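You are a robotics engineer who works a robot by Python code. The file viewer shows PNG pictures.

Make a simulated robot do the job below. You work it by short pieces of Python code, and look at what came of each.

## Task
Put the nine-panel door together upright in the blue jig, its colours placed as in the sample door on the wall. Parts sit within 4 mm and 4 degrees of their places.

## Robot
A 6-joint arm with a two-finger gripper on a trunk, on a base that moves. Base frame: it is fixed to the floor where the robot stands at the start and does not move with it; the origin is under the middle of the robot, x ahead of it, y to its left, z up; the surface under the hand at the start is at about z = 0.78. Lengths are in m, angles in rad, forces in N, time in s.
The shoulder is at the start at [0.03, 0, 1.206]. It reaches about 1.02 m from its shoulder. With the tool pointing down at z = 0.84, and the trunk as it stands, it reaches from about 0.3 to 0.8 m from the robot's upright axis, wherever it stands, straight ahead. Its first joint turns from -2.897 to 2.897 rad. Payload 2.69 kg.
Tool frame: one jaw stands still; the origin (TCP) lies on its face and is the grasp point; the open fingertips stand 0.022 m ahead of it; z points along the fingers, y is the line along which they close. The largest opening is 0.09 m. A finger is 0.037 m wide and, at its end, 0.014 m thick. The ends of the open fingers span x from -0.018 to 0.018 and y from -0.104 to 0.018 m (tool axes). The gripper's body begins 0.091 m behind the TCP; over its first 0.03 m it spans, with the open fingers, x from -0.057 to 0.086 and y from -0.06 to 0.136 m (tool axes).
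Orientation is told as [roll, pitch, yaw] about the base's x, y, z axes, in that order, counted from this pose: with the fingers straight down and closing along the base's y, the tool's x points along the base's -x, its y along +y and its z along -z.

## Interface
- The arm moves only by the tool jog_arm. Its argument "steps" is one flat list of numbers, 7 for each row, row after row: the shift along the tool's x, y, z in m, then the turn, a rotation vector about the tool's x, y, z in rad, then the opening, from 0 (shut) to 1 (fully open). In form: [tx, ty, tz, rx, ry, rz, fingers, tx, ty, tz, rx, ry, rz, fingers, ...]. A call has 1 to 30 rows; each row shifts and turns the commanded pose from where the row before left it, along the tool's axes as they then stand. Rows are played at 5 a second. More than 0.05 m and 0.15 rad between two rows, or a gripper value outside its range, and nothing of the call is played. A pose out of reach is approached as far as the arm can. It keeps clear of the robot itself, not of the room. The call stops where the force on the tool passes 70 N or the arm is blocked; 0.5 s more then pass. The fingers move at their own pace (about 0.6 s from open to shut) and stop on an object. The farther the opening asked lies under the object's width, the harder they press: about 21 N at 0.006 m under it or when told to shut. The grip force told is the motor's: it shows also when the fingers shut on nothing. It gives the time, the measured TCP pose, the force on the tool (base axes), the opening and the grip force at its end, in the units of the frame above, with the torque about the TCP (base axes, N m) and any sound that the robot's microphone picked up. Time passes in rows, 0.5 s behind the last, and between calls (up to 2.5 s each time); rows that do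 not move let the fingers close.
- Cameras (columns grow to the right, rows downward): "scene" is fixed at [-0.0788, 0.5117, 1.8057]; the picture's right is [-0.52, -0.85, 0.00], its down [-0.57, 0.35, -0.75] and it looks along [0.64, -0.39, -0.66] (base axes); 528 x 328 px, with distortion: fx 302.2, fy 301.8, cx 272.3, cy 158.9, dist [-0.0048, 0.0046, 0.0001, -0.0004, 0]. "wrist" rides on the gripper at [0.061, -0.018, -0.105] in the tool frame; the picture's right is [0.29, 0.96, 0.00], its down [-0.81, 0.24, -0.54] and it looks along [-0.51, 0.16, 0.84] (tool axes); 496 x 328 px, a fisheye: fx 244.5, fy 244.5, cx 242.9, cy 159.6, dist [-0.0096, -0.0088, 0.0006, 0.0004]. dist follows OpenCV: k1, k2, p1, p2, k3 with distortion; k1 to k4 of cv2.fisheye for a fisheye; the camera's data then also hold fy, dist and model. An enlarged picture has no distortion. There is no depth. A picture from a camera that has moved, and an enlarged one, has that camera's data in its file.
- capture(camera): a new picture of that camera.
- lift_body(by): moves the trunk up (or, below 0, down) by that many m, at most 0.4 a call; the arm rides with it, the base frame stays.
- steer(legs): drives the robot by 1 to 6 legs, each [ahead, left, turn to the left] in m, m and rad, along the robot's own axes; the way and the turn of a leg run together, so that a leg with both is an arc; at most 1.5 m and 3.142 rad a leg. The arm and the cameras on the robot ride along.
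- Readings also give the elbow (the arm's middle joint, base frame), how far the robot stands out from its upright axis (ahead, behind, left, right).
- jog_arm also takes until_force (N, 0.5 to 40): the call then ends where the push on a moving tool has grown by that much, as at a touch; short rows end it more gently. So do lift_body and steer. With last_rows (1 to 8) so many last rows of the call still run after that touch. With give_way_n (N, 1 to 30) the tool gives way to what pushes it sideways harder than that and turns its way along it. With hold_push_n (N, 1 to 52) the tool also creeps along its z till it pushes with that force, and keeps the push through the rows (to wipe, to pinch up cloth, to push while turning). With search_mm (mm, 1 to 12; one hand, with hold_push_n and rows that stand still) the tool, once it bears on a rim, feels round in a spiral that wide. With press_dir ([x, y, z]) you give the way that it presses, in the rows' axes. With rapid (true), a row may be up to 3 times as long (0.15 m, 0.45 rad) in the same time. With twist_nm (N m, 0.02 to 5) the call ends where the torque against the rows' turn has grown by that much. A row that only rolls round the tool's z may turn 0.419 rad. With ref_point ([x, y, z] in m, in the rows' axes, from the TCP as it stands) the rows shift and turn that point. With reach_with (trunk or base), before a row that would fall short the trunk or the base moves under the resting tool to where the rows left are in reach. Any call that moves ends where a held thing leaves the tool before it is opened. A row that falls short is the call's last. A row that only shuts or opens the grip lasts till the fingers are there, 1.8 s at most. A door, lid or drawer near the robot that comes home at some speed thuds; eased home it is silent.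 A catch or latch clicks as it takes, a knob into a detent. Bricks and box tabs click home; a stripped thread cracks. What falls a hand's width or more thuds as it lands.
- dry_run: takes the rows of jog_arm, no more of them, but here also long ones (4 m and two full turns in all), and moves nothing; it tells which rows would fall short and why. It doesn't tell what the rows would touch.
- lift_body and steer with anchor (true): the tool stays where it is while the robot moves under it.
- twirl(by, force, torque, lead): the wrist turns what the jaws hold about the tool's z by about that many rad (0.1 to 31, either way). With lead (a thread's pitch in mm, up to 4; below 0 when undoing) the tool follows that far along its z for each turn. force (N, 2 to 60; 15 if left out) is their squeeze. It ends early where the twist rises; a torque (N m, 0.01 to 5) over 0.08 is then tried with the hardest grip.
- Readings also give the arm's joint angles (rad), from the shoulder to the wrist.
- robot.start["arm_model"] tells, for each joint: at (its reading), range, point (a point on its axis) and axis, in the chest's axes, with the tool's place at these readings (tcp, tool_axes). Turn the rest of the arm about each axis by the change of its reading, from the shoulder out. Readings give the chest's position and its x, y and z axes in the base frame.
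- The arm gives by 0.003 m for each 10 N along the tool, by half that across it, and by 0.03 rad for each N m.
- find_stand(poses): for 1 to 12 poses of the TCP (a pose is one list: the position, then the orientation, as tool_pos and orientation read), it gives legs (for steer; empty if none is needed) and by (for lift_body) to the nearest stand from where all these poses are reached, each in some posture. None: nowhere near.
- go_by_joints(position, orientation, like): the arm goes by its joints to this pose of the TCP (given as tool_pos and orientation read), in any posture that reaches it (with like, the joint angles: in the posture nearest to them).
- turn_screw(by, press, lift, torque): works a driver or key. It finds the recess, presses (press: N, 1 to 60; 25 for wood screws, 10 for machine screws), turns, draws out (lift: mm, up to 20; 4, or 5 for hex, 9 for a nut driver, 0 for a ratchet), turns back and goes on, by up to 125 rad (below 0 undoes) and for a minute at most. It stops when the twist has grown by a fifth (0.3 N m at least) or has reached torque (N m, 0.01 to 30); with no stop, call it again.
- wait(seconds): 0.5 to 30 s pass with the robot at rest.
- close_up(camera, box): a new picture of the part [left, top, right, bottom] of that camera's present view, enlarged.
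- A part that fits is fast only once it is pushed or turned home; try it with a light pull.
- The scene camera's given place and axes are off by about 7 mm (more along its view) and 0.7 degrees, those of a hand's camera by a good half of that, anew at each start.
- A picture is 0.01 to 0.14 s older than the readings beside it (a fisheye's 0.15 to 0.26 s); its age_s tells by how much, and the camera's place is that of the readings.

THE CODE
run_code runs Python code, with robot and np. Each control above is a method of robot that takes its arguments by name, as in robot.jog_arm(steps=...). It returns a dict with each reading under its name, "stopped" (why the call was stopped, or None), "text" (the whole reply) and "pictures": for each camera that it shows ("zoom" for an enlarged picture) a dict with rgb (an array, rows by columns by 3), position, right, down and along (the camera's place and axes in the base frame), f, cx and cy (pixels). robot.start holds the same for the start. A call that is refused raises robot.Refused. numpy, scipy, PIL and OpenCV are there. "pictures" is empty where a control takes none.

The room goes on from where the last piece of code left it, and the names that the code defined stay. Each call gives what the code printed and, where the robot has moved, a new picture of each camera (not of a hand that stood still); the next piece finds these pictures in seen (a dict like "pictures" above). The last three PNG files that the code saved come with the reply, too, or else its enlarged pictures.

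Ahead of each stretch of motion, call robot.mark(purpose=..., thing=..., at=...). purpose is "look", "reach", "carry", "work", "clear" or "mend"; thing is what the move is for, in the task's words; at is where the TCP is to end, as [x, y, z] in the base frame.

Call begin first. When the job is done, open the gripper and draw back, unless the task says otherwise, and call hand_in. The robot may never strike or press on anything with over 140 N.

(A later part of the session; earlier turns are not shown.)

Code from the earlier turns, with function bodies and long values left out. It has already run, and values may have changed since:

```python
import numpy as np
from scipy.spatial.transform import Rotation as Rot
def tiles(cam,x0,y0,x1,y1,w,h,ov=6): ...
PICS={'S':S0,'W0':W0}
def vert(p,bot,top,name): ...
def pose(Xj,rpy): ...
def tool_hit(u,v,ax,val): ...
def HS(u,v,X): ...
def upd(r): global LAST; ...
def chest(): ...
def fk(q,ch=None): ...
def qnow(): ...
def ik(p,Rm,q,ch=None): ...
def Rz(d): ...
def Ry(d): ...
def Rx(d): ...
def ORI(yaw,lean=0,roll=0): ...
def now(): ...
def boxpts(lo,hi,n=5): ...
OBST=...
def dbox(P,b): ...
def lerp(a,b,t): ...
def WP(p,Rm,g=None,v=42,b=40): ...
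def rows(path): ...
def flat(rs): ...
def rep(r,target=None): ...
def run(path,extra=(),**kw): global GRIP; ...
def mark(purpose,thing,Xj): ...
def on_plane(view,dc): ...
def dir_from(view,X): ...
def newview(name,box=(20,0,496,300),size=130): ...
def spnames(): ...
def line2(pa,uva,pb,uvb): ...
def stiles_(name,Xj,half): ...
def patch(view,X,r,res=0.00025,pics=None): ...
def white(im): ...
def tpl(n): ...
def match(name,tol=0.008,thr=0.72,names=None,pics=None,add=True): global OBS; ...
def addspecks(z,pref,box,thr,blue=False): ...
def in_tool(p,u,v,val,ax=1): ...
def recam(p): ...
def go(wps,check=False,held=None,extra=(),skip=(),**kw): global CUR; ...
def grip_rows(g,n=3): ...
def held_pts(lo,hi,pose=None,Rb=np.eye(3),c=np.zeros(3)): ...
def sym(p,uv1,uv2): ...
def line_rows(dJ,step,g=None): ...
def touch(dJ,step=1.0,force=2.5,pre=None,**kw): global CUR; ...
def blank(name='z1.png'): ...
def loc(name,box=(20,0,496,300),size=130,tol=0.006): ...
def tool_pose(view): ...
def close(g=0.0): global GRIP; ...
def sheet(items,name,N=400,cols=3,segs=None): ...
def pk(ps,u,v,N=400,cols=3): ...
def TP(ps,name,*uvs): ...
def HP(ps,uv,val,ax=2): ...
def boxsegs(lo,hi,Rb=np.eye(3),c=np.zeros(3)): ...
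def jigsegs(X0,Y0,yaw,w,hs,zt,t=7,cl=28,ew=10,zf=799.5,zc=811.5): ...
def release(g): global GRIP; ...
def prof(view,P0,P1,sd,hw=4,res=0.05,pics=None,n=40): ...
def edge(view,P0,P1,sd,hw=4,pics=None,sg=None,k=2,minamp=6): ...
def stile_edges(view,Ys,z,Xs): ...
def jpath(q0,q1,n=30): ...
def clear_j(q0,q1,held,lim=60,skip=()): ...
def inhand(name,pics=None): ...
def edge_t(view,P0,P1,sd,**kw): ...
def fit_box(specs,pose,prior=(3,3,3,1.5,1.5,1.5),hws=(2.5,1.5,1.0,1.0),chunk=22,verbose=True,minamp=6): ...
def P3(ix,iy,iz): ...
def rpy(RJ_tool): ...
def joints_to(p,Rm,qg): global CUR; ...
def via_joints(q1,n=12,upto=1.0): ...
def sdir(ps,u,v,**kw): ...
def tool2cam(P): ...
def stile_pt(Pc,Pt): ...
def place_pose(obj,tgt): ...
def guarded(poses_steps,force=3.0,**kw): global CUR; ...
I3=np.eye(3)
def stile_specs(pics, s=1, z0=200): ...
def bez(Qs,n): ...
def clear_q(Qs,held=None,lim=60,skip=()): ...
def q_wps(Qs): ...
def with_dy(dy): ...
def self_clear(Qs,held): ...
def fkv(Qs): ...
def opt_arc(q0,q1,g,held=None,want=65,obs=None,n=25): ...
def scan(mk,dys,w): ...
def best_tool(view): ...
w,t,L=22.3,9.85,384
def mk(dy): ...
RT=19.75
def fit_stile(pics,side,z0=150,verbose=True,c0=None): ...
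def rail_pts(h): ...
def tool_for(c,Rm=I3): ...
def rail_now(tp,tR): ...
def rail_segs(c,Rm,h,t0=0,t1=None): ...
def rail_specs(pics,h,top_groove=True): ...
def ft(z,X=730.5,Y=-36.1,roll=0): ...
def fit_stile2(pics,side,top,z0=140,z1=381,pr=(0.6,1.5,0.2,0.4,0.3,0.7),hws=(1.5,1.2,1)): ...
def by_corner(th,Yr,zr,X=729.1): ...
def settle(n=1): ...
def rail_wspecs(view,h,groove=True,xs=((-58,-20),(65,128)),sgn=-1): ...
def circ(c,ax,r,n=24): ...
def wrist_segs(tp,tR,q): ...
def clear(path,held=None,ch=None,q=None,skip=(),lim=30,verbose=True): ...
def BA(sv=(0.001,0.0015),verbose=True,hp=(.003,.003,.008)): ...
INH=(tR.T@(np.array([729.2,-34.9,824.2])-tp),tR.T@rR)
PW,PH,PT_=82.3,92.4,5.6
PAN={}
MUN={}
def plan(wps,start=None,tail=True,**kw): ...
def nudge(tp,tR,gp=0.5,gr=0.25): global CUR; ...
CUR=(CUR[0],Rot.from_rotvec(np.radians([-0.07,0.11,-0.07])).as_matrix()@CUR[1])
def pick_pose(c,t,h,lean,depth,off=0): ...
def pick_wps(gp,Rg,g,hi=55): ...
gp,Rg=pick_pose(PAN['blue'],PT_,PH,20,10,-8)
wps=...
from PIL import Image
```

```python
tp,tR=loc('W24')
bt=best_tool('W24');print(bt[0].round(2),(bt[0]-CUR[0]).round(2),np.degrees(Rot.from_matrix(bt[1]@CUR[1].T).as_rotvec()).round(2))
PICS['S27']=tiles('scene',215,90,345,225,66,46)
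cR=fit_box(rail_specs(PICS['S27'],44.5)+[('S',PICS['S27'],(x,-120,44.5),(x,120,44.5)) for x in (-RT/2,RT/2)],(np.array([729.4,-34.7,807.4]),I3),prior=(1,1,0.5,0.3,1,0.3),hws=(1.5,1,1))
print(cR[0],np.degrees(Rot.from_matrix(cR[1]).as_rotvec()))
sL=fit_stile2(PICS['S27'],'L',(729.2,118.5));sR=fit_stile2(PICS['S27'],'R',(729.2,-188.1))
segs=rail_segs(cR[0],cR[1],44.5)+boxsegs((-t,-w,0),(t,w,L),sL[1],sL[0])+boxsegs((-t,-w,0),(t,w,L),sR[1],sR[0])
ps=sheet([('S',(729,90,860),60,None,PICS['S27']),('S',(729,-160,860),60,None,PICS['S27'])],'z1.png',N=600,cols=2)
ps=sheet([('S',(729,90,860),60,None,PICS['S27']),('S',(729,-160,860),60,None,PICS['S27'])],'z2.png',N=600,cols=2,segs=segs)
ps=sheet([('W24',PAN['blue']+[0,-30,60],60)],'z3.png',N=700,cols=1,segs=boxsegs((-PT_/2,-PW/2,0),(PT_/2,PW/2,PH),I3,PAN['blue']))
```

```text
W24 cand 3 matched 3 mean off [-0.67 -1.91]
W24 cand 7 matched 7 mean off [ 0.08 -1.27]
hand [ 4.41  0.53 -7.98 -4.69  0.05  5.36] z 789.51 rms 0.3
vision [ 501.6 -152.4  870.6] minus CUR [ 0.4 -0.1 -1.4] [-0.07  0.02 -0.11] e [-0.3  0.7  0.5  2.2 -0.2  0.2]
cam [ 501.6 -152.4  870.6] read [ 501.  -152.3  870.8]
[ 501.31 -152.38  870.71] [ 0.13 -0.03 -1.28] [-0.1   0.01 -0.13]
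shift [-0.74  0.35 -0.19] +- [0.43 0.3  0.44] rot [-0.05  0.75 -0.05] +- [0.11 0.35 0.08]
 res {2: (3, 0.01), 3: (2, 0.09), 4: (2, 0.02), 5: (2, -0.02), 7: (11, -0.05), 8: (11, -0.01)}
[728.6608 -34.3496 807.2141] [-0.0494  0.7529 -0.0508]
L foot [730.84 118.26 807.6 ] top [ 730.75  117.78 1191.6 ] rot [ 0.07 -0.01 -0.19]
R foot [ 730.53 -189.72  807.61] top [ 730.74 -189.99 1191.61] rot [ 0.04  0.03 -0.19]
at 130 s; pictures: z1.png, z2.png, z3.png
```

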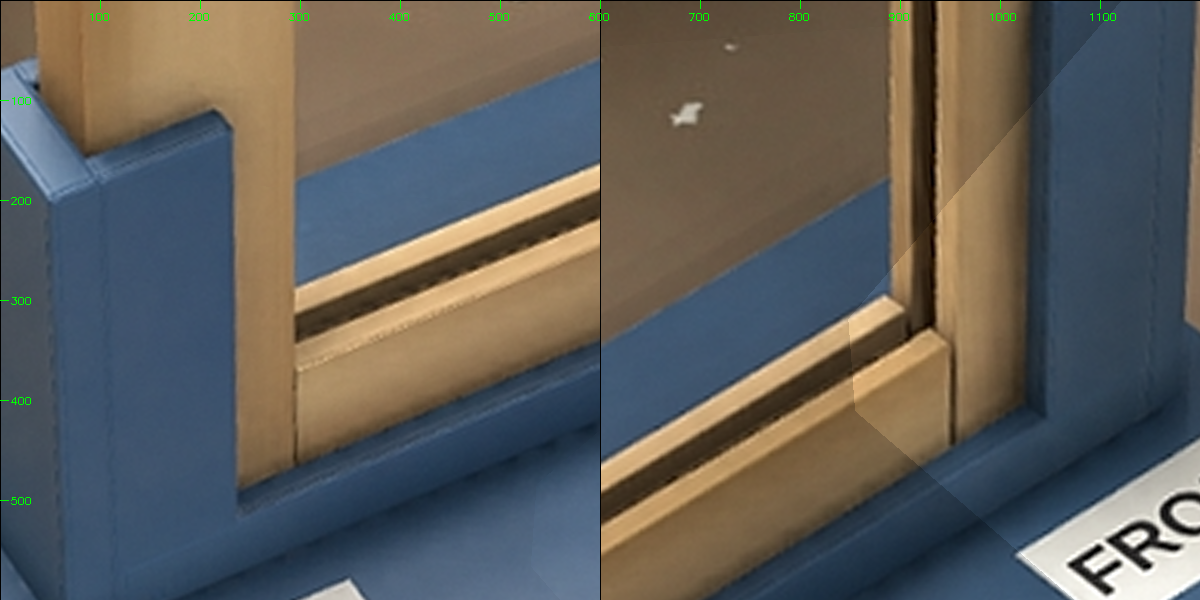

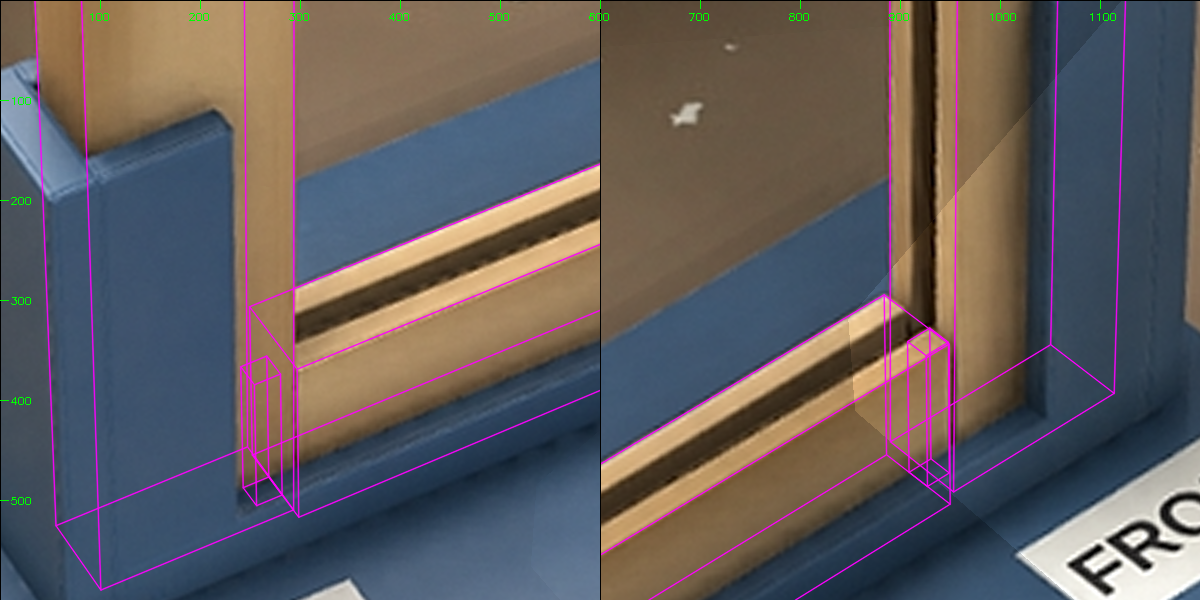

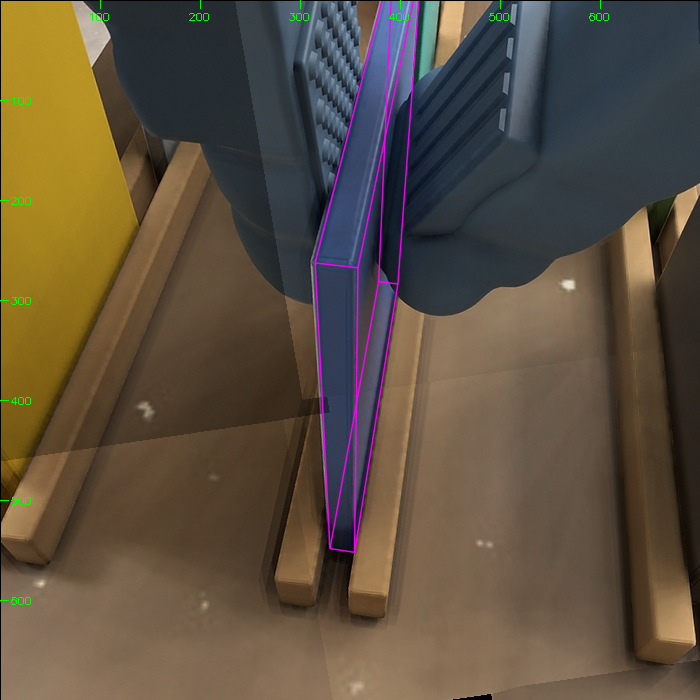

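```python
def set_inh(c,Rm,tp,tR):
    global INH
    INH=(tR.T@(np.array(c,float)-tp),tR.T@Rm);print('INH',INH[0].round(2))
set_inh(PAN['blue'],I3,bt[0],bt[1])
nudge(bt[0],bt[1],0.7,0.3)
XD=729.3
def panel_pts(): 
    g=np.stack(np.meshgrid(np.linspace(-PT_/2,PT_/2,2),np.linspace(-PW/2,PW/2,8),np.linspace(0,PH,9)),-1).reshape(-1,3);return INH[0]+g@INH[1].T
del OBST['panels']
for k,c in PAN.items():
    if k!='blue': OBST['p_'+k]=(tuple(c+[-3,-41.5,0]),tuple(c+[3,41.5,92.6]))
hp,hR=tool_for([XD,51,855.5])
print(hp,np.degrees(Rot.from_matrix(hR@ORI(90,20).T).as_rotvec()))
p0=CUR[0]
wps=[WP(p0+[0,0,18],CUR[1],v=14,b=5),WP(p0+[0,10,125],CUR[1],v=42,b=30),WP([640,0,hp[2]+58],hR,b=60),WP(hp+[0,-6,40],hR,b=25),WP(hp+[0,0,8],hR,v=22,b=4),WP(hp,hR,v=6)]
P=go(wps,check=True,held=panel_pts())
```

```text
INH [20.06 -2.62 79.01]
[726.6754  42.9709 936.6161] [-0.0956  0.0099 -0.127 ]
rows 15
ikerr 0.0000 qmin [ 0.01  0.55  1.54  0.48  0.52 -2.72] qmax [ 0.49  0.91  2.12  0.63  0.82 -2.  ] dq 0.13 {('fing', 'p_black'): (19, 0), ('held', 'bench'): (1, 0), ('held', 'p_teal'): (23, 3), ('held', 'stileL'): (4, 15), ('held', 'postL'): (20, 15), ('held', 'door'): (4, 15)}
at 130 s; pictures: none, as the robot has not moved
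```

```python
mark('carry','blue panel',hp+[0,10,-11])
r=go(wps)
tp,tR=loc('W25')
bt=best_tool('W25')
stiles_('S28',(729,55,890),60)
ob=rail_now(*bt);print(ob[0].round(2),np.degrees(Rot.from_matrix(ob[1]).as_rotvec()).round(2))
def pan_segs(c,Rm): return boxsegs((-PT_/2,-PW/2,0),(PT_/2,PW/2,PH),Rm,c)
def groove_segs(z,X=XD): return [((X+x,-165,z),(X+x,96,z)) for x in (-RT/2,-3.65,3.65,RT/2)]
def stile_segs(X=XD): return [((X+x,y,850),(X+x,y,1192)) for x in (-RT/2,-3.65,3.65,RT/2) for y in (95.9,-166.5)]
it=[('W25',(XD,10,855),25),('W25',(XD,90,900),60),('S',(XD,50,890),65,None,PICS['S28'])]
ps=sheet(it,'z1.png',N=500);ps=sheet(it,'z2.png',N=500,segs=pan_segs(*ob)+groove_segs(851.8)+stile_segs())
```

```text
t=133.2 p=[726.   43.8 936.7] F=[-0.3 -0.5 -0.7] T=[-0.02  0.01 -0.01] open=6.1 grip=20.8 q=[ 0.01  0.9   1.56  0.51  0.78 -2.02] err=[-0.7  0.8  0.1] rot=[-0.02 -0.01 -0.02]
  > joints allow a turn about the tool's z of: [4.887, -0.873]
W25 cand 12 matched 12 mean off [0.91 0.71]
W25 cand 12 matched 12 mean off [0. 0.]
hand [ 4.41  0.5  -7.95 -4.71  0.07  5.42] z 789.48 rms 0.3
vision [727.3  44.1 937.6] minus CUR [0.7 1.1 1. ] [-0.04 -0.03  0.  ] e [-0.6 -0.6 -0.4  0.3  1.  -0.1]
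cam [727.3  44.1 937.6] read [726.4  43.2 937.3]
[729.52  51.62 856.35] [-0.03 -0.02 -0.01]
at 133 s; pictures: scene, wrist, z1.png, z2.png
```

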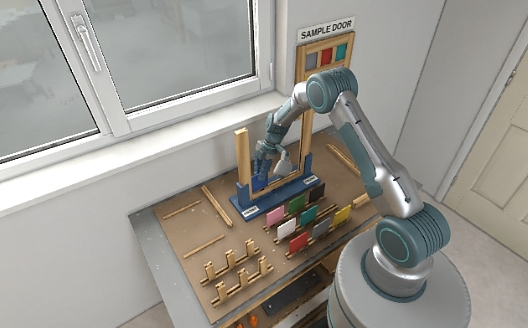

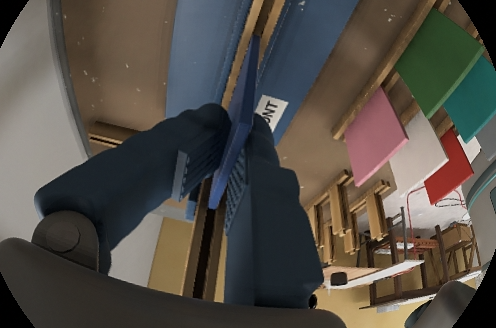

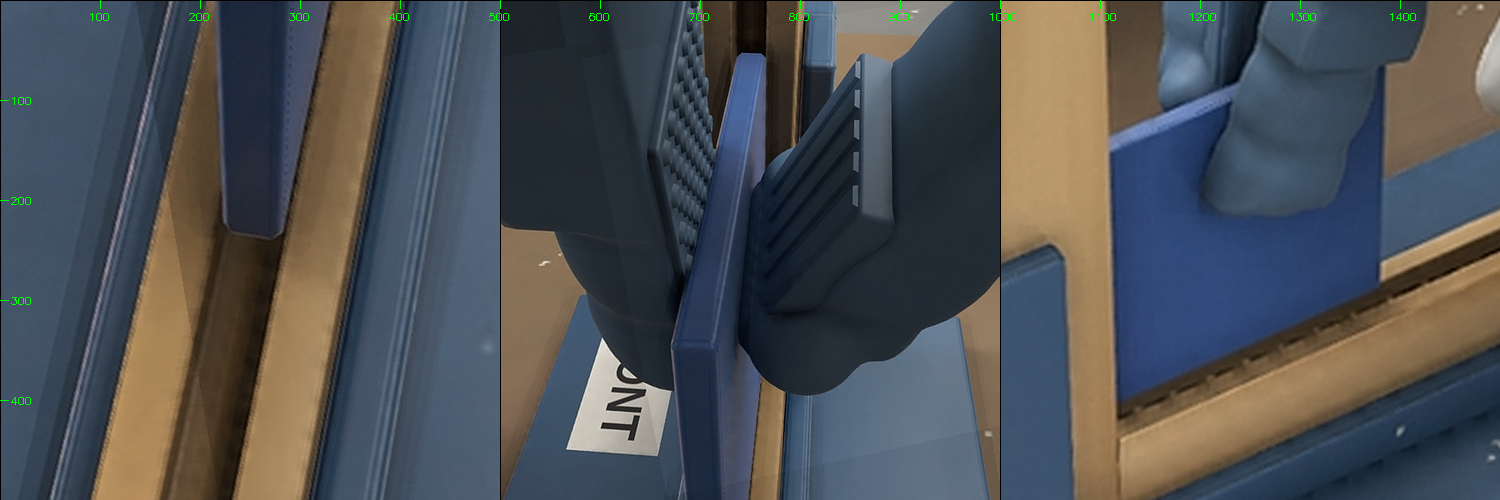

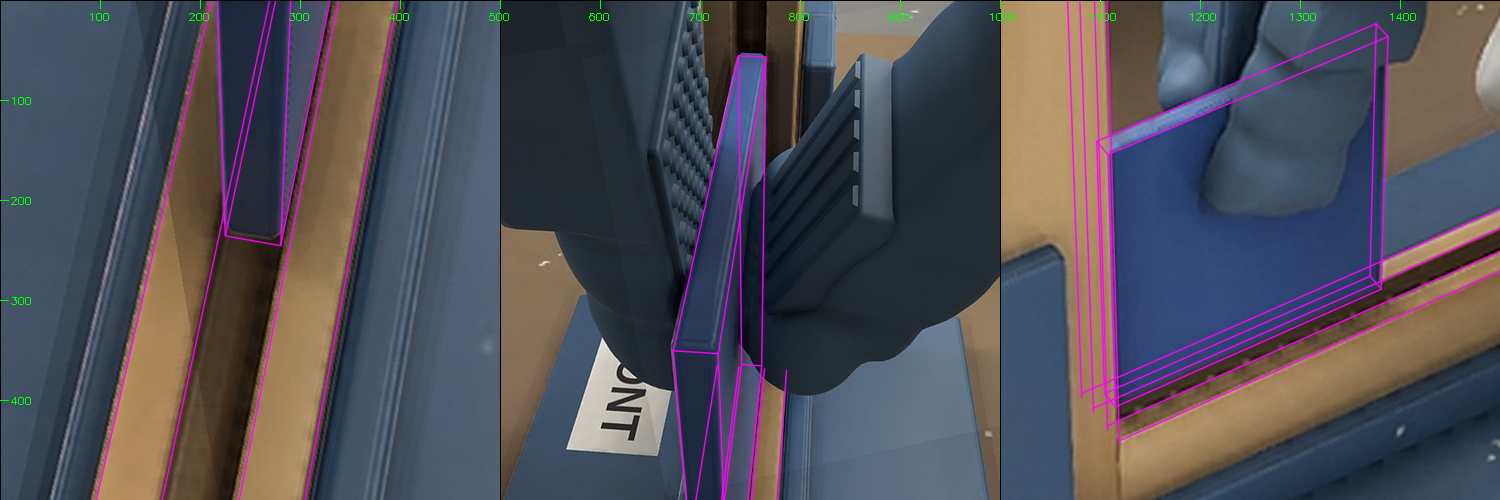

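```python
def xe(view,P0,P1,hw=1.5,pics=None):
    E=edge(view,P0,P1,(1,0,0),hw=hw,pics=pics,k=2)
    return max(E,key=lambda e:abs(e[1])) if E else None
def rail_x(view,z,y0,y1,X=None):
    X=X or XD;E=[xe(view,(X+x,y0,z),(X+x,y1,z)) for x in (-RT/2,-3.65,3.65,RT/2)];print('rail',y0,y1,E);return E
def stile_x(view,y,z0,z1,X=None,pics=None):
    X=X or XD;E=[xe(view,(X+x,y,z0),(X+x,y,z1),hw=2,pics=pics) for x in (-RT/2,-3.65,3.65,RT/2)];print('stile',y,z0,z1,E);return E
def obj_x(view,ob,P0,P1,hw=1.2):
    a,b=ob[0]+ob[1]@np.array(P0,float),ob[0]+ob[1]@np.array(P1,float);e=xe(view,a,b,hw);return e
rail_x('W25',851.8,-12,5);rail_x('W25',851.8,-40,-12)
stile_x('W25',95.9,945,975);stile_x('W25',95.9,975,1010)
a=PT_/2;b=PW/2
def pan_x(view,ob):
    a=PT_/2;b=PW/2
    print('near edge low',obj_x(view,ob,(-a,-b+.5,2),(-a,-b+.5,25)),'high',obj_x(view,ob,(-a,-b+.5,60),(-a,-b+.5,88)),'bottom far-face',obj_x(view,ob,(a,-b+2,.5),(a,-b+22,.5)),
      'top near',obj_x(view,ob,(-a,-b+2,PH-.5),(-a,-b+20,PH-.5)),'top far',obj_x(view,ob,(-a,b-20,PH-.5),(-a,b-2,PH-.5)),obj_x(view,ob,(a,b-20,PH-.5),(a,b-2,PH-.5)))
pan_x('W25',ob)
print(ob[0],ob[0]+ob[1]@[0,b,PH])
it=[('W25',(XD,95,960),25)]
ps=sheet(it,'z1.png',N=600,cols=1,segs=pan_segs(*ob)+groove_segs(851.8)+stile_segs())
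```

```text
rail -12 5 [(-0.5, 66), (-0.25, -37), (-0.65, 66), (-0.35, -47)]
rail -40 -12 [(-0.55, 58), (-0.25, -44), (-0.65, 65), (-0.35, -53)]
stile 95.9 945 975 [(-0.15, -34), (-0.5, -18), (-0.85, 43), (-0.65, 34)]
stile 95.9 975 1010 [(-0.55, -37), (-0.45, -24), (-0.85, 54), (-1.1, 39)]
near edge low (0.1, -34) high (-0.1, -41) bottom far-face (0.0, -45) top near (-0.6, 29) top far (-0.45, 81) (-0.5, -22)
[729.5189  51.6247 856.3462] [729.4972  92.8231 948.7246]
at 133 s; pictures: z1.png
```

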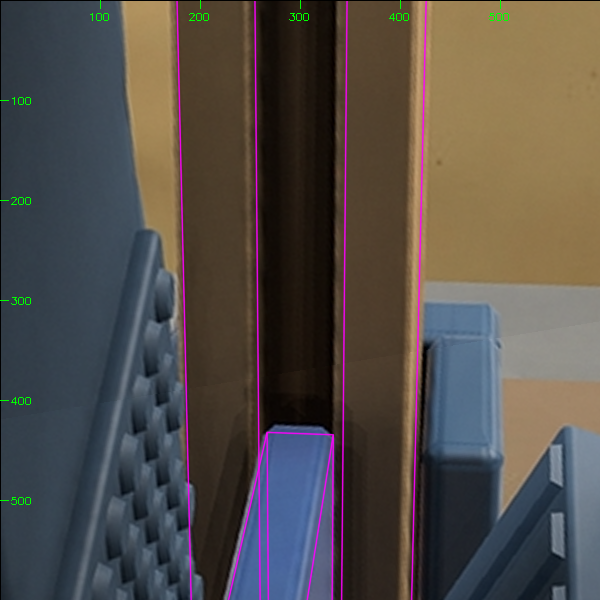

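```python
p=CUR[0].copy();Rm=CUR[1]
mark('carry','blue panel',p+[-0.55,9.7,-11.8])
r=guarded([(p+[-0.55,0,-2],Rm,2),(p+[-0.55,0,-7],Rm,2),(p+[-0.55,0,-10],Rm,3),(p+[-0.5,9.6,-10.5],Rm,2),(p+[-0.5,9.6,-12.5],Rm,1)],force=3)
```

```text
t=136.0 p=[726.5  53.2 925.3] F=[0.5 1.1 0.9] T=[-0.04  0.05  0.02] open=6.1 grip=20.3 q=[-0.    0.92  1.56  0.52  0.76 -2.02] err=[0.3 0.7 1.2] rot=[ 0.15  0.04 -0.  ]
  > joints allow a turn about the tool's z of: [4.887, -0.873]
at 136 s; pictures: scene, wrist
```

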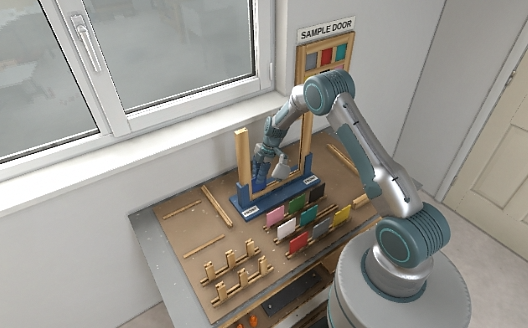

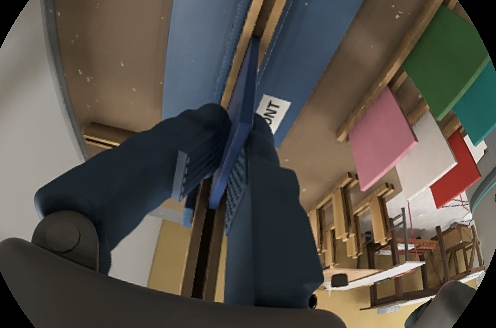

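```python
tp,tR=loc('W26')
bt=best_tool('W26')
stiles_('S29',(729,55,890),60)
ob=rail_now(*bt);print(ob[0].round(2),np.degrees(Rot.from_matrix(ob[1]).as_rotvec()).round(2))
it=[('W26',(XD,20,852),25),('W26',(XD,95,940),25),('S',(XD,50,890),65,None,PICS['S29'])]
ps=sheet(it,'z1.png',N=500);ps=sheet(it,'z2.png',N=500,segs=pan_segs(*ob)+groove_segs(851.8)+stile_segs())
```

```text
W26 cand 14 matched 13 mean off [-1.07  0.11]
W26 cand 13 matched 13 mean off [-0.   -0.01]
hand [ 4.41  0.54 -8.   -4.49  0.02  5.21] z 789.49 rms 0.3
vision [726.3  52.7 926.8] minus CUR [0.1 0.1 2.7] [-0.03 -0.08  0.02] e [ 0.5 -0.5  0.4  0.3 -0.8 -1.4]
cam [726.3  52.7 926.8] read [726.8  52.7 926. ]
[729.22  60.79 845.26] [ 0.06 -0.02  0.01]
at 136 s; pictures: z1.png, z2.png
```

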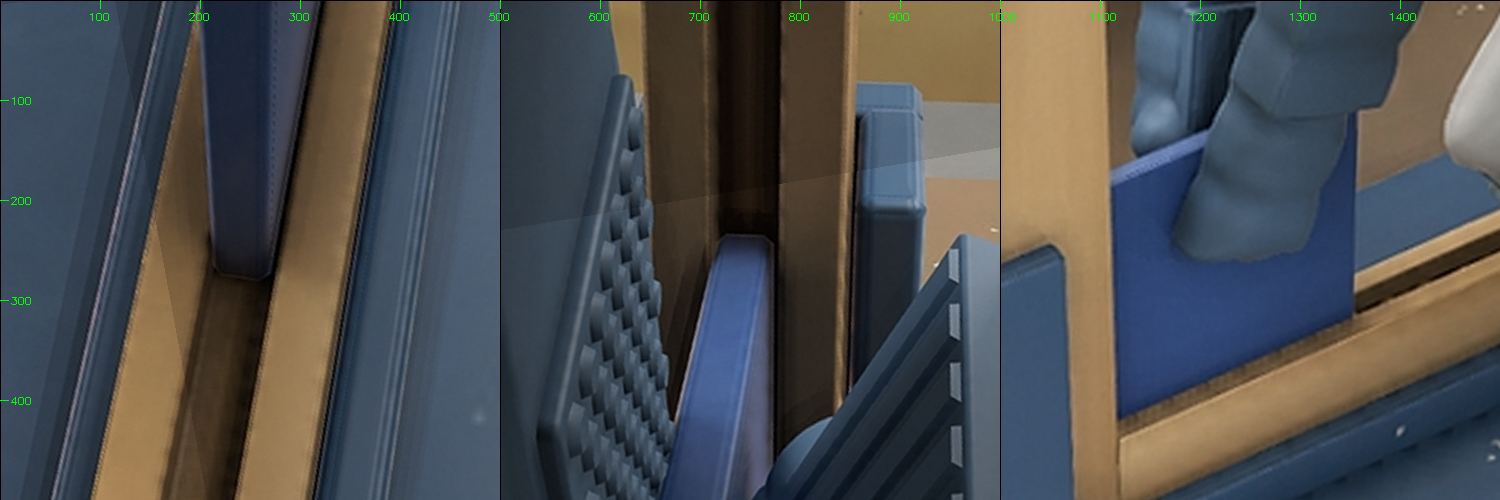

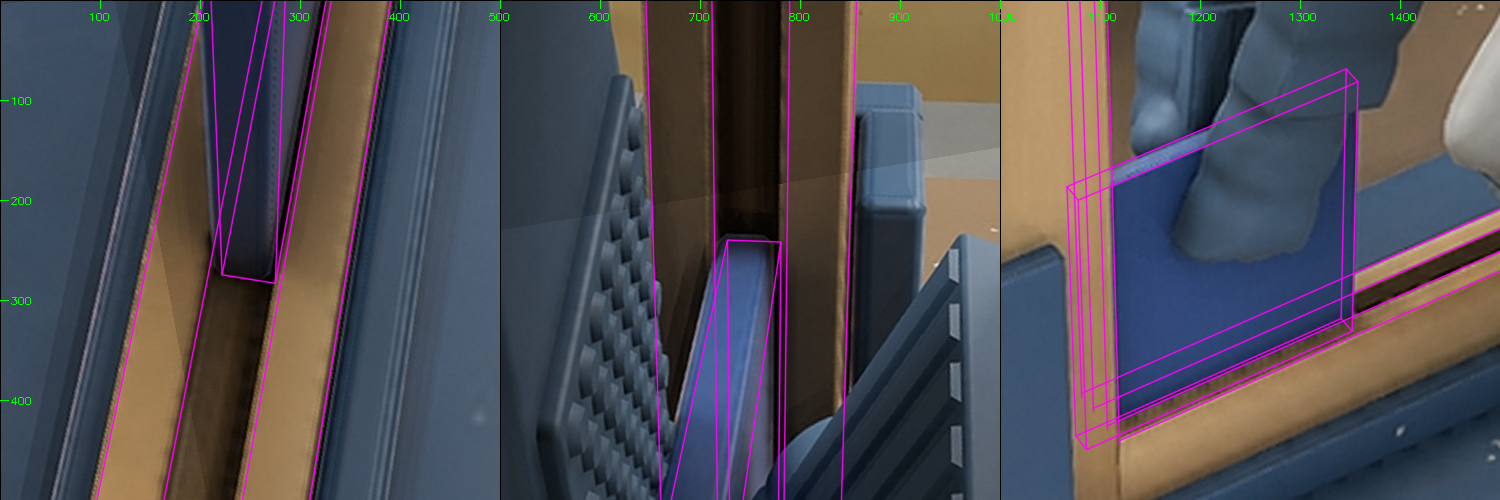

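```python
OBST['row']=((726,19,845),(733,103,937.5))
gp,Rg=pick_pose(PAN['green'],PT_,PH,-30,10,12)
p0=CUR[0]
wps=[WP(p0+[-2,-1,4],CUR[1],v=12,b=2),WP(p0+[-4,-12,42],CUR[1],v=30,b=20),WP([640,5,975],ORI(90,-8),b=50)]+pick_wps(gp,Rg,0.24,hi=50)
P=go(wps,check=True)
hp_,hR_=np.array([XD-2.75,-131.7+12,844.7+82.4]),ORI(90,-30)
print('at place');clear([(hp_,hR_)]);
```

```text
rows 13
ikerr 0.0001 qmin [-0.25  0.68  1.54 -1.01  0.59 -2.02] qmax [ 0.01  0.93  2.04  0.52  0.8  -0.43] dq 0.27 {('body', 'stileL'): (21, 0), ('fing', 'stileL'): (28, 0), ('fing', 'row'): (-1, 0), ('fing', 'p_green'): (-1, 13), ('fing', 'p_pink'): (26, 13)}
at place
ikerr 0.0000 qmin [-0.05  0.96  1.54 -0.77  0.8  -1.  ] qmax [-0.05  0.96  1.54 -0.77  0.8  -1.  ] dq 0 {('cam', 'stileR'): (18, 0)}
at 136 s; pictures: none, as the robot has not moved
```

```python
mark('clear','blue panel',wps[1]['p'])
release(0.24)
mark('reach','green panel',gp)
r=go(wps);r=close()
del OBST['p_green']
tp,tR=loc('W27');bt=best_tool('W27');print((bt[0]-CUR[0]).round(2),np.degrees(Rot.from_matrix(bt[1]@CUR[1].T).as_rotvec()).round(2))
stiles_('S30',(729,55,890),60)
ps=sheet([('W27',PAN['green']+[0,-30,60],60),('S',(XD,50,890),65,None,PICS['S30'])],'z1.png',N=600,cols=2,segs=pan_segs(PAN['green'],I3)+pan_segs(np.array([XD,61,844.7]),I3))
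```

```text
t=136.8 p=[726.1  52.7 923.7] F=[-1.1  0.3  0. ] T=[ 0.01 -0.   -0.01] open=22.0 grip=0.1 q=[-0.    0.92  1.56  0.52  0.76 -2.02] err=[-0.   0.1 -0.4] rot=[ 0.15  0.04 -0.  ]
  > mean force: [-0.25, 0.14, 1.25]
  > joints allow a turn about the tool's z of: [4.887, -0.873]
t=139.6 p=[576.5 -20.1 873.1] F=[-0.6  0.2  0.3] T=[ 0.01 -0.    0.01] open=22.0 grip=0.0 q=[-0.26  0.88  2.01 -1.02  0.61 -0.42] err=[0.3 2.6 1.1] rot=[ 0.03 -0.15 -0.29]
  > joints allow a turn about the tool's z of: [3.316, -2.443]
t=140.4 p=[576.6 -20.1 872.8] F=[ 1.1 -0.7 -0.3] T=[0.   0.02 0.03] open=6.0 grip=19.9 q=[-0.26  0.88  2.01 -1.02  0.61 -0.42] err=[0.4 2.6 0.8] rot=[ 0.03 -0.25 -0.18]
  > mean force: [-0.35, -0.17, 0.1]
  > joints allow a turn about the tool's z of: [3.316, -2.443]
W27 cand 13 matched 11 mean off [-0.1   0.54]
W27 cand 13 matched 12 mean off [-0.03  0.05]
hand [ 4.4   0.55 -7.98 -4.45  0.13  5.24] z 789.49 rms 0.31
vision [576.5 -20.6 873. ] minus CUR [0.4 2.1 1. ] [-0.03 -0.17 -0.28] e [-0.1  0.2  0.3 -0.5 -0.9 -0.2]
cam [576.5 -20.6 873. ] read [576.9 -20.  873.6]
[0.55 2.42 1.3 ] [ 0.   -0.21 -0.23]
at 140 s; pictures: scene, wrist, z1.png
```

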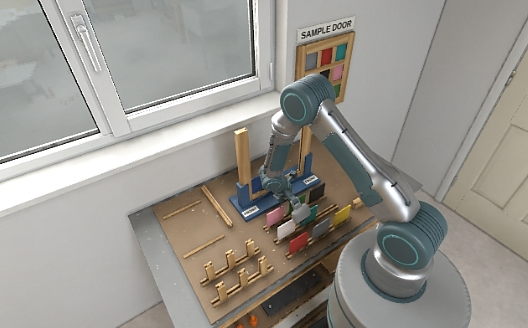

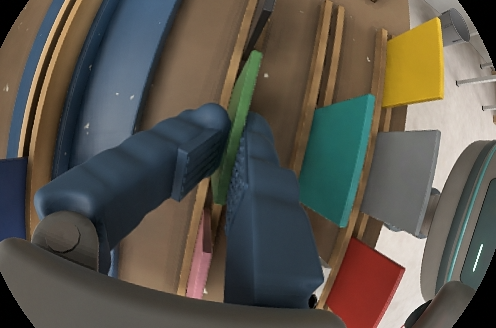

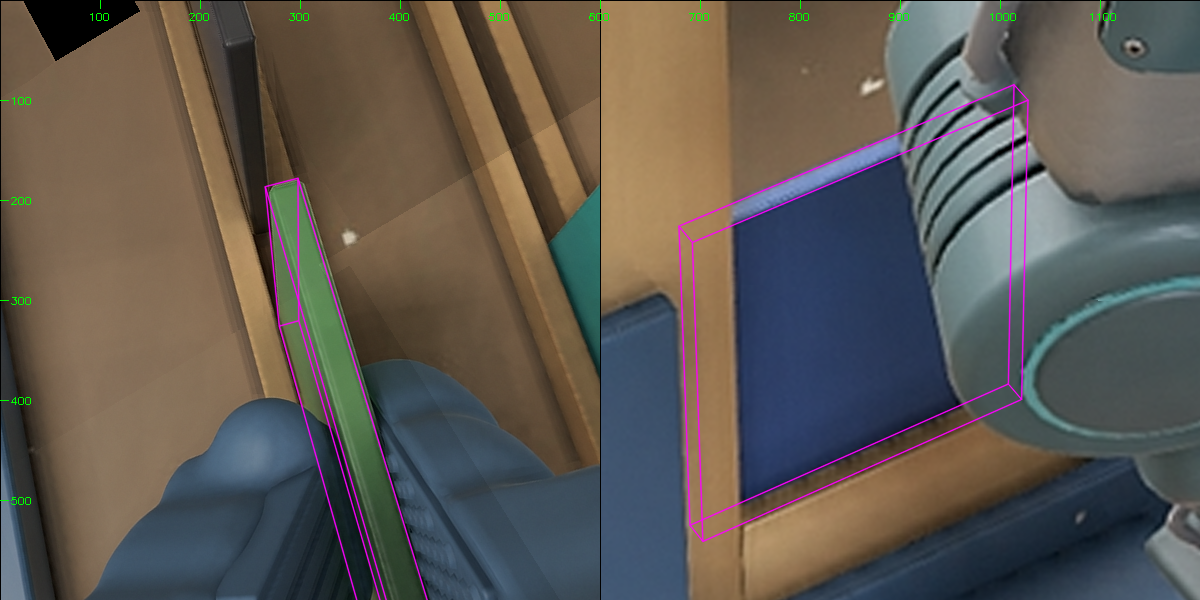

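```python
def set_inh_flat(c,tp,tR,t,h,ty=0.3):
    """part flat on the fixed pad; c = bottom centre where it stood"""
    global INH
    n=-tR[:,1];Rp=Rot.from_rotvec(np.cross([1,0,0],n)).as_matrix();top=np.array(c,float)+[0,0,h];c2=top-Rp@[0,0,h]
    x=tR.T@(c2-tp);print('y was',round(x[1]+t/2,2));x[1]=ty-t/2;INH=(x,tR.T@Rp);print('INH',x.round(2))
set_inh_flat(PAN['green'],*bt,PT_,PH)
nudge(*bt,0.7,0.3)
XD=729.0
hp,hR=tool_for([XD,-121.5,855.5]);p0=CUR[0]
wps=[WP(p0+[0,0,18],CUR[1],v=14,b=5),WP(p0+[0,-5,105],CUR[1],v=42,b=25),WP([660,-75,hp[2]+42],hR,b=50),WP(hp+[0,8,36],hR,b=25),WP(hp+[0,0,8],hR,v=22,b=4),WP(hp,hR,v=6)]
P=go(wps,check=True,held=panel_pts())
```

```text
y was 0.51
INH [-29.38  -2.5   79.7 ]
rows 11
ikerr 0.0000 qmin [-0.25  0.66  1.54 -1.01  0.62 -1.03] qmax [-0.07  0.93  2.05 -0.72  0.85 -0.43] dq 0.14 {('fing', 'p_pink'): (25, 0), ('held', 'bench'): (1, 0), ('held', 'p_pink'): (28, 0), ('held', 'p_black'): (19, 4), ('wrist', 'stileL'): (18, 7), ('fore', 'stileL'): (24, 7), ('held', 'stileR'): (4, 11), ('held', 'postR'): (19, 9), ('held', 'door'): (4, 11)}
at 140 s; pictures: none, as the robot has not moved
```

```python
wps=[WP(p0+[0,0,18],CUR[1],v=14,b=5),WP(p0+[0,-8,112],CUR[1],v=42,b=25),WP([645,-92,hp[2]+46],hR,b=50),WP(hp+[-3,4,36],hR,b=25),WP(hp+[0,0,8],hR,v=22,b=4),WP(hp,hR,v=6)]
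P=go(wps,check=True,held=panel_pts())
mark('carry','green panel',hp+[0,-10,-11])
r=go(wps)
tp,tR=loc('W28');bt=best_tool('W28')
stiles_('S31',(729,-125,890),60)
ob=rail_now(tp,tR);print(ob[0].round(2),np.degrees(Rot.from_matrix(ob[1]).as_rotvec()).round(2))
it=[('W28',(XD,-160,855),25,(0,-1,0)),('W28',(XD,-160,945),25,(0,-1,0)),('S',(XD,-125,890),65,None,PICS['S31'])]
ps=sheet(it,'z1.png',N=500);ps=sheet(it,'z2.png',N=500,segs=pan_segs(*ob)+groove_segs(851.8,XD)+stile_segs(XD))
```

```text
rows 12
ikerr 0.0000 qmin [-0.25  0.66  1.54 -1.01  0.62 -1.02] qmax [-0.07  0.93  2.06 -0.73  0.85 -0.43] dq 0.14 {('fing', 'p_pink'): (25, 0), ('held', 'bench'): (1, 0), ('held', 'p_pink'): (28, 0), ('held', 'p_black'): (19, 4), ('wrist', 'stileL'): (27, 8), ('held', 'postR'): (19, 10), ('held', 'stileR'): (4, 12), ('held', 'door'): (4, 12)}
t=143.0 p=[ 726.1 -108.4  938.3] F=[ 0.7  0.3 -0.4] T=[-0.   -0.03  0.03] open=6.0 grip=19.6 q=[-0.07  0.92  1.56 -0.75  0.82 -0.99] err=[-0.4 -1.3 -0.9] rot=[ 0.09 -0.1  -0.03]
  > joints allow a turn about the tool's z of: [4.014, -1.92]
W28 cand 13 matched 12 mean off [ 1.22 -0.44]
W28 cand 14 matched 13 mean off [ 0.08 -0.16]
hand [ 4.32  0.59 -8.11 -4.56  0.37  5.15] z 789.53 rms 0.33
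vision [ 727.6 -108.   940.8] minus CUR [ 1.1 -0.9  1.6] [ 0.09 -0.02 -0.01] e [ 0.3  1.1  1.1  0.4  1.4 -1.9]
cam [ 727.6 -108.   940.8] read [ 726.5 -108.3  939.1]
[ 730.14 -122.26  857.1 ] [ 0.09 -0.02 -0.01]
at 143 s; pictures: scene, wrist, z1.png, z2.png
```

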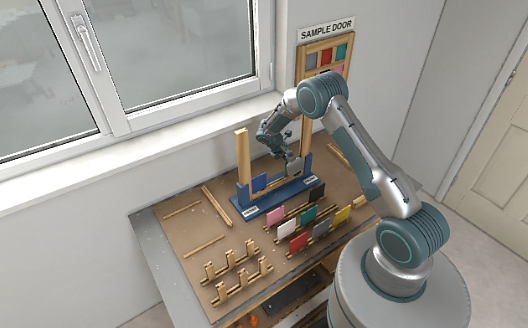

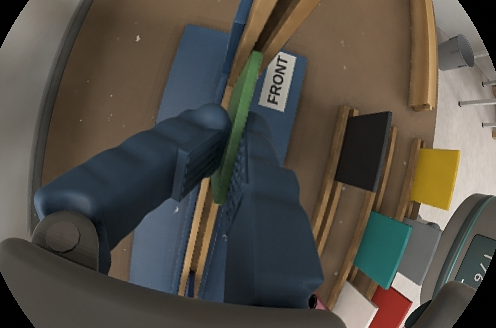

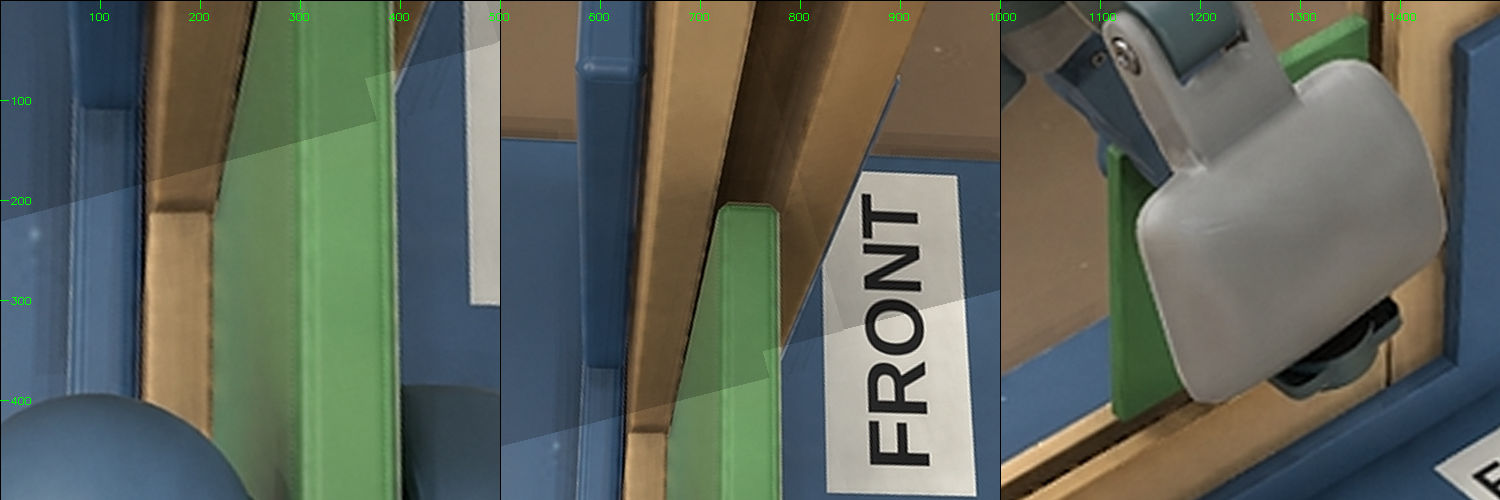

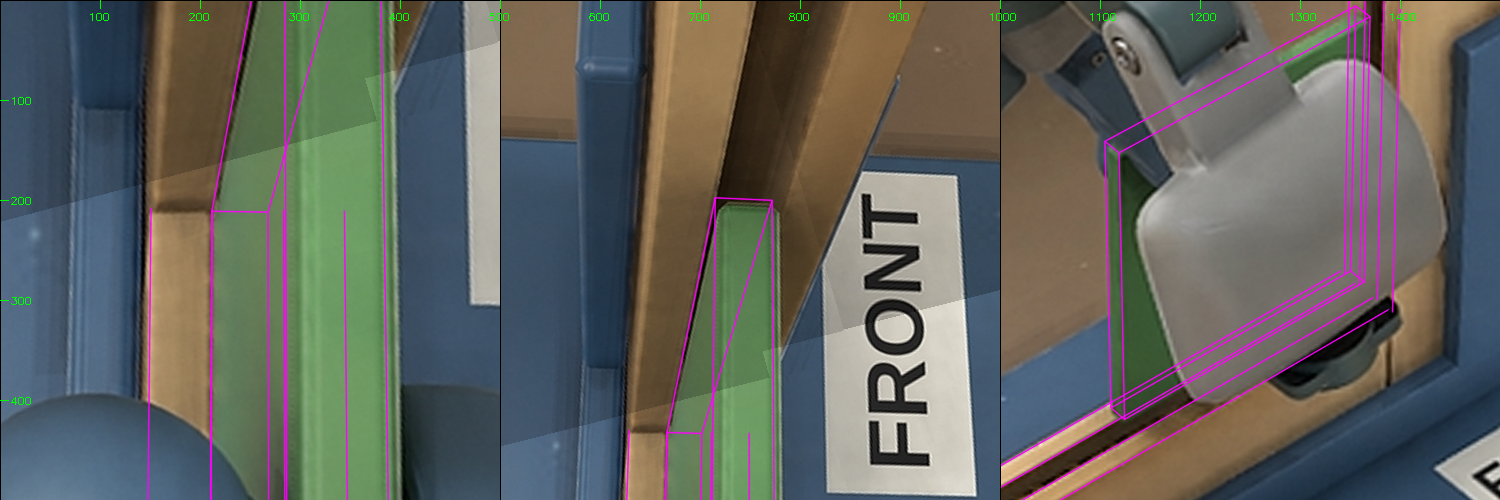

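```python
rail_x('W28',851.8,-163,-145);rail_x('W28',851.8,-45,-15);rail_x('W28',851.8,-15,15)
stile_x('W28',-166.8,950,975);stile_x('W28',-166.8,870,900)
a=PT_/2;b=PW/2
def pan_xr(view,ob):
    a=PT_/2;b=PW/2
    print('top out',obj_x(view,ob,(-a,-b+2,PH-.5),(-a,-b+20,PH-.5)),obj_x(view,ob,(a,-b+2,PH-.5),(a,-b+20,PH-.5)),'top in',obj_x(view,ob,(-a,b-14,PH-.5),(-a,b-2,PH-.5)),obj_x(view,ob,(a,b-14,PH-.5),(a,b-2,PH-.5)),
      'bottom far',obj_x(view,ob,(a,-b+2,.5),(a,-b+18,.5)),'out edge far',obj_x(view,ob,(a,-b+.5,50),(a,-b+.5,88)))
pan_xr('W28',ob)
print(ob[0])
it=[('W28',(XD,-30,852),40,(0,-1,0)),('W28',(XD,-166,965),25,(0,-1,0))]
def stile_segs(X=XD,z0=850,z1=1000): return [((X+x,y,z0),(X+x,y,z1)) for x in (-RT/2,-3.65,3.65,RT/2) for y in (95.9,-166.8)]
ps=sheet(it,'z1.png',N=600,cols=2,segs=pan_segs(*ob)+groove_segs(851.8,XD)+stile_segs(XD))
```

```text
rail -163 -145 [None, None, (0.4, 25), (0.55, -56)]
rail -45 -15 [(0.3, 49), (0.5, -51), (0.2, 61), (0.4, -60)]
rail -15 15 [(0.3, 56), (0.55, -51), (0.3, 72), (0.45, -60)]
stile -166.8 950 975 [(-0.25, 26), (-0.35, -20), (-0.4, 81), (0.85, -54)]
stile -166.8 870 900 [(-0.95, 20), None, (-0.8, -51), (0.9, -24)]
top out (-0.8, 58) (-0.9, -18) top in (-0.65, -27) (-0.95, -27) bottom far (0.35, 26) out edge far (-0.4, -78)
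[ 730.1352 -122.2631  857.1002]
at 143 s; pictures: z1.png
```

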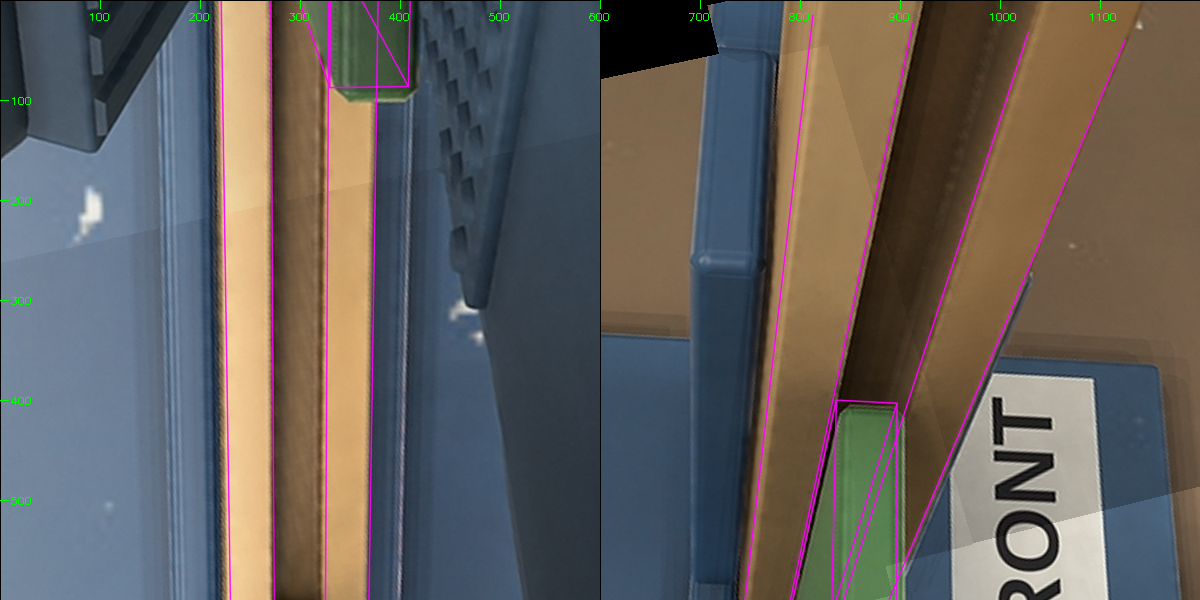

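```python
p=CUR[0].copy();Rm=CUR[1]
mark('carry','green panel',p+[-0.55,-9.5,-12])
r=guarded([(p+[-0.55,0,-2],Rm,2),(p+[-0.55,0,-7],Rm,2),(p+[-0.55,0,-10],Rm,3),(p+[-0.6,-9.5,-10.3],Rm,2),(p+[-0.6,-9.5,-12],Rm,1)],force=3)
tp,tR=loc('W29');bt=best_tool('W29')
stiles_('S32',(729,-125,890),60)
ob=rail_now(*bt);print(ob[0].round(2),np.degrees(Rot.from_matrix(ob[1]).as_rotvec()).round(2))
it=[('W29',(XD,-160,855),25,(0,-1,0)),('W29',(XD,-166,937),25,(0,-1,0)),('S',(XD,-125,890),65,None,PICS['S32'])]
ps=sheet(it,'z1.png',N=500);ps=sheet(it,'z2.png',N=500,segs=pan_segs(*ob)+groove_segs(851.8,XD)+stile_segs(XD))
```

```text
t=146.4 p=[ 724.6 -117.8  927.4] F=[1.7 1.4 0.7] T=[-0.03 -0.05  0.  ] open=6.0 grip=20.3 q=[-0.05  0.94  1.56 -0.77  0.79 -0.98] err=[-1.3 -1.2 -0.9] rot=[ 0.09 -0.2   0.02]
  STOPPED: stopped in row 13: the force on the tool changed by as much as was asked; the commanded pose now lies on the row's line, as far along as the tool got
  > joints allow a turn about the tool's z of: [4.014, -1.92]
  > stopped in row 13: the force on the tool changed by as much as was asked; the commanded pose now lies on the row's line, as far along as the tool got
W29 cand 13 matched 11 mean off [0.14 0.04]
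W29 cand 13 matched 12 mean off [-0.   -0.13]
hand [ 4.29  0.62 -8.19 -4.56  0.45  5.13] z 789.56 rms 0.33
vision [ 726.2 -117.1  928.7] minus CUR [ 0.3 -0.5  0.4] [ 0.05 -0.11  0.01] e [ 0.3  0.1  0.8  1.1  0.3 -0.4]
cam [ 726.2 -117.1  928.7] read [ 725.  -117.6  928.2]
[ 728.33 -131.7   844.76] [ 0.07 -0.15  0.02]
at 146 s; pictures: scene, wrist, z1.png, z2.png
```

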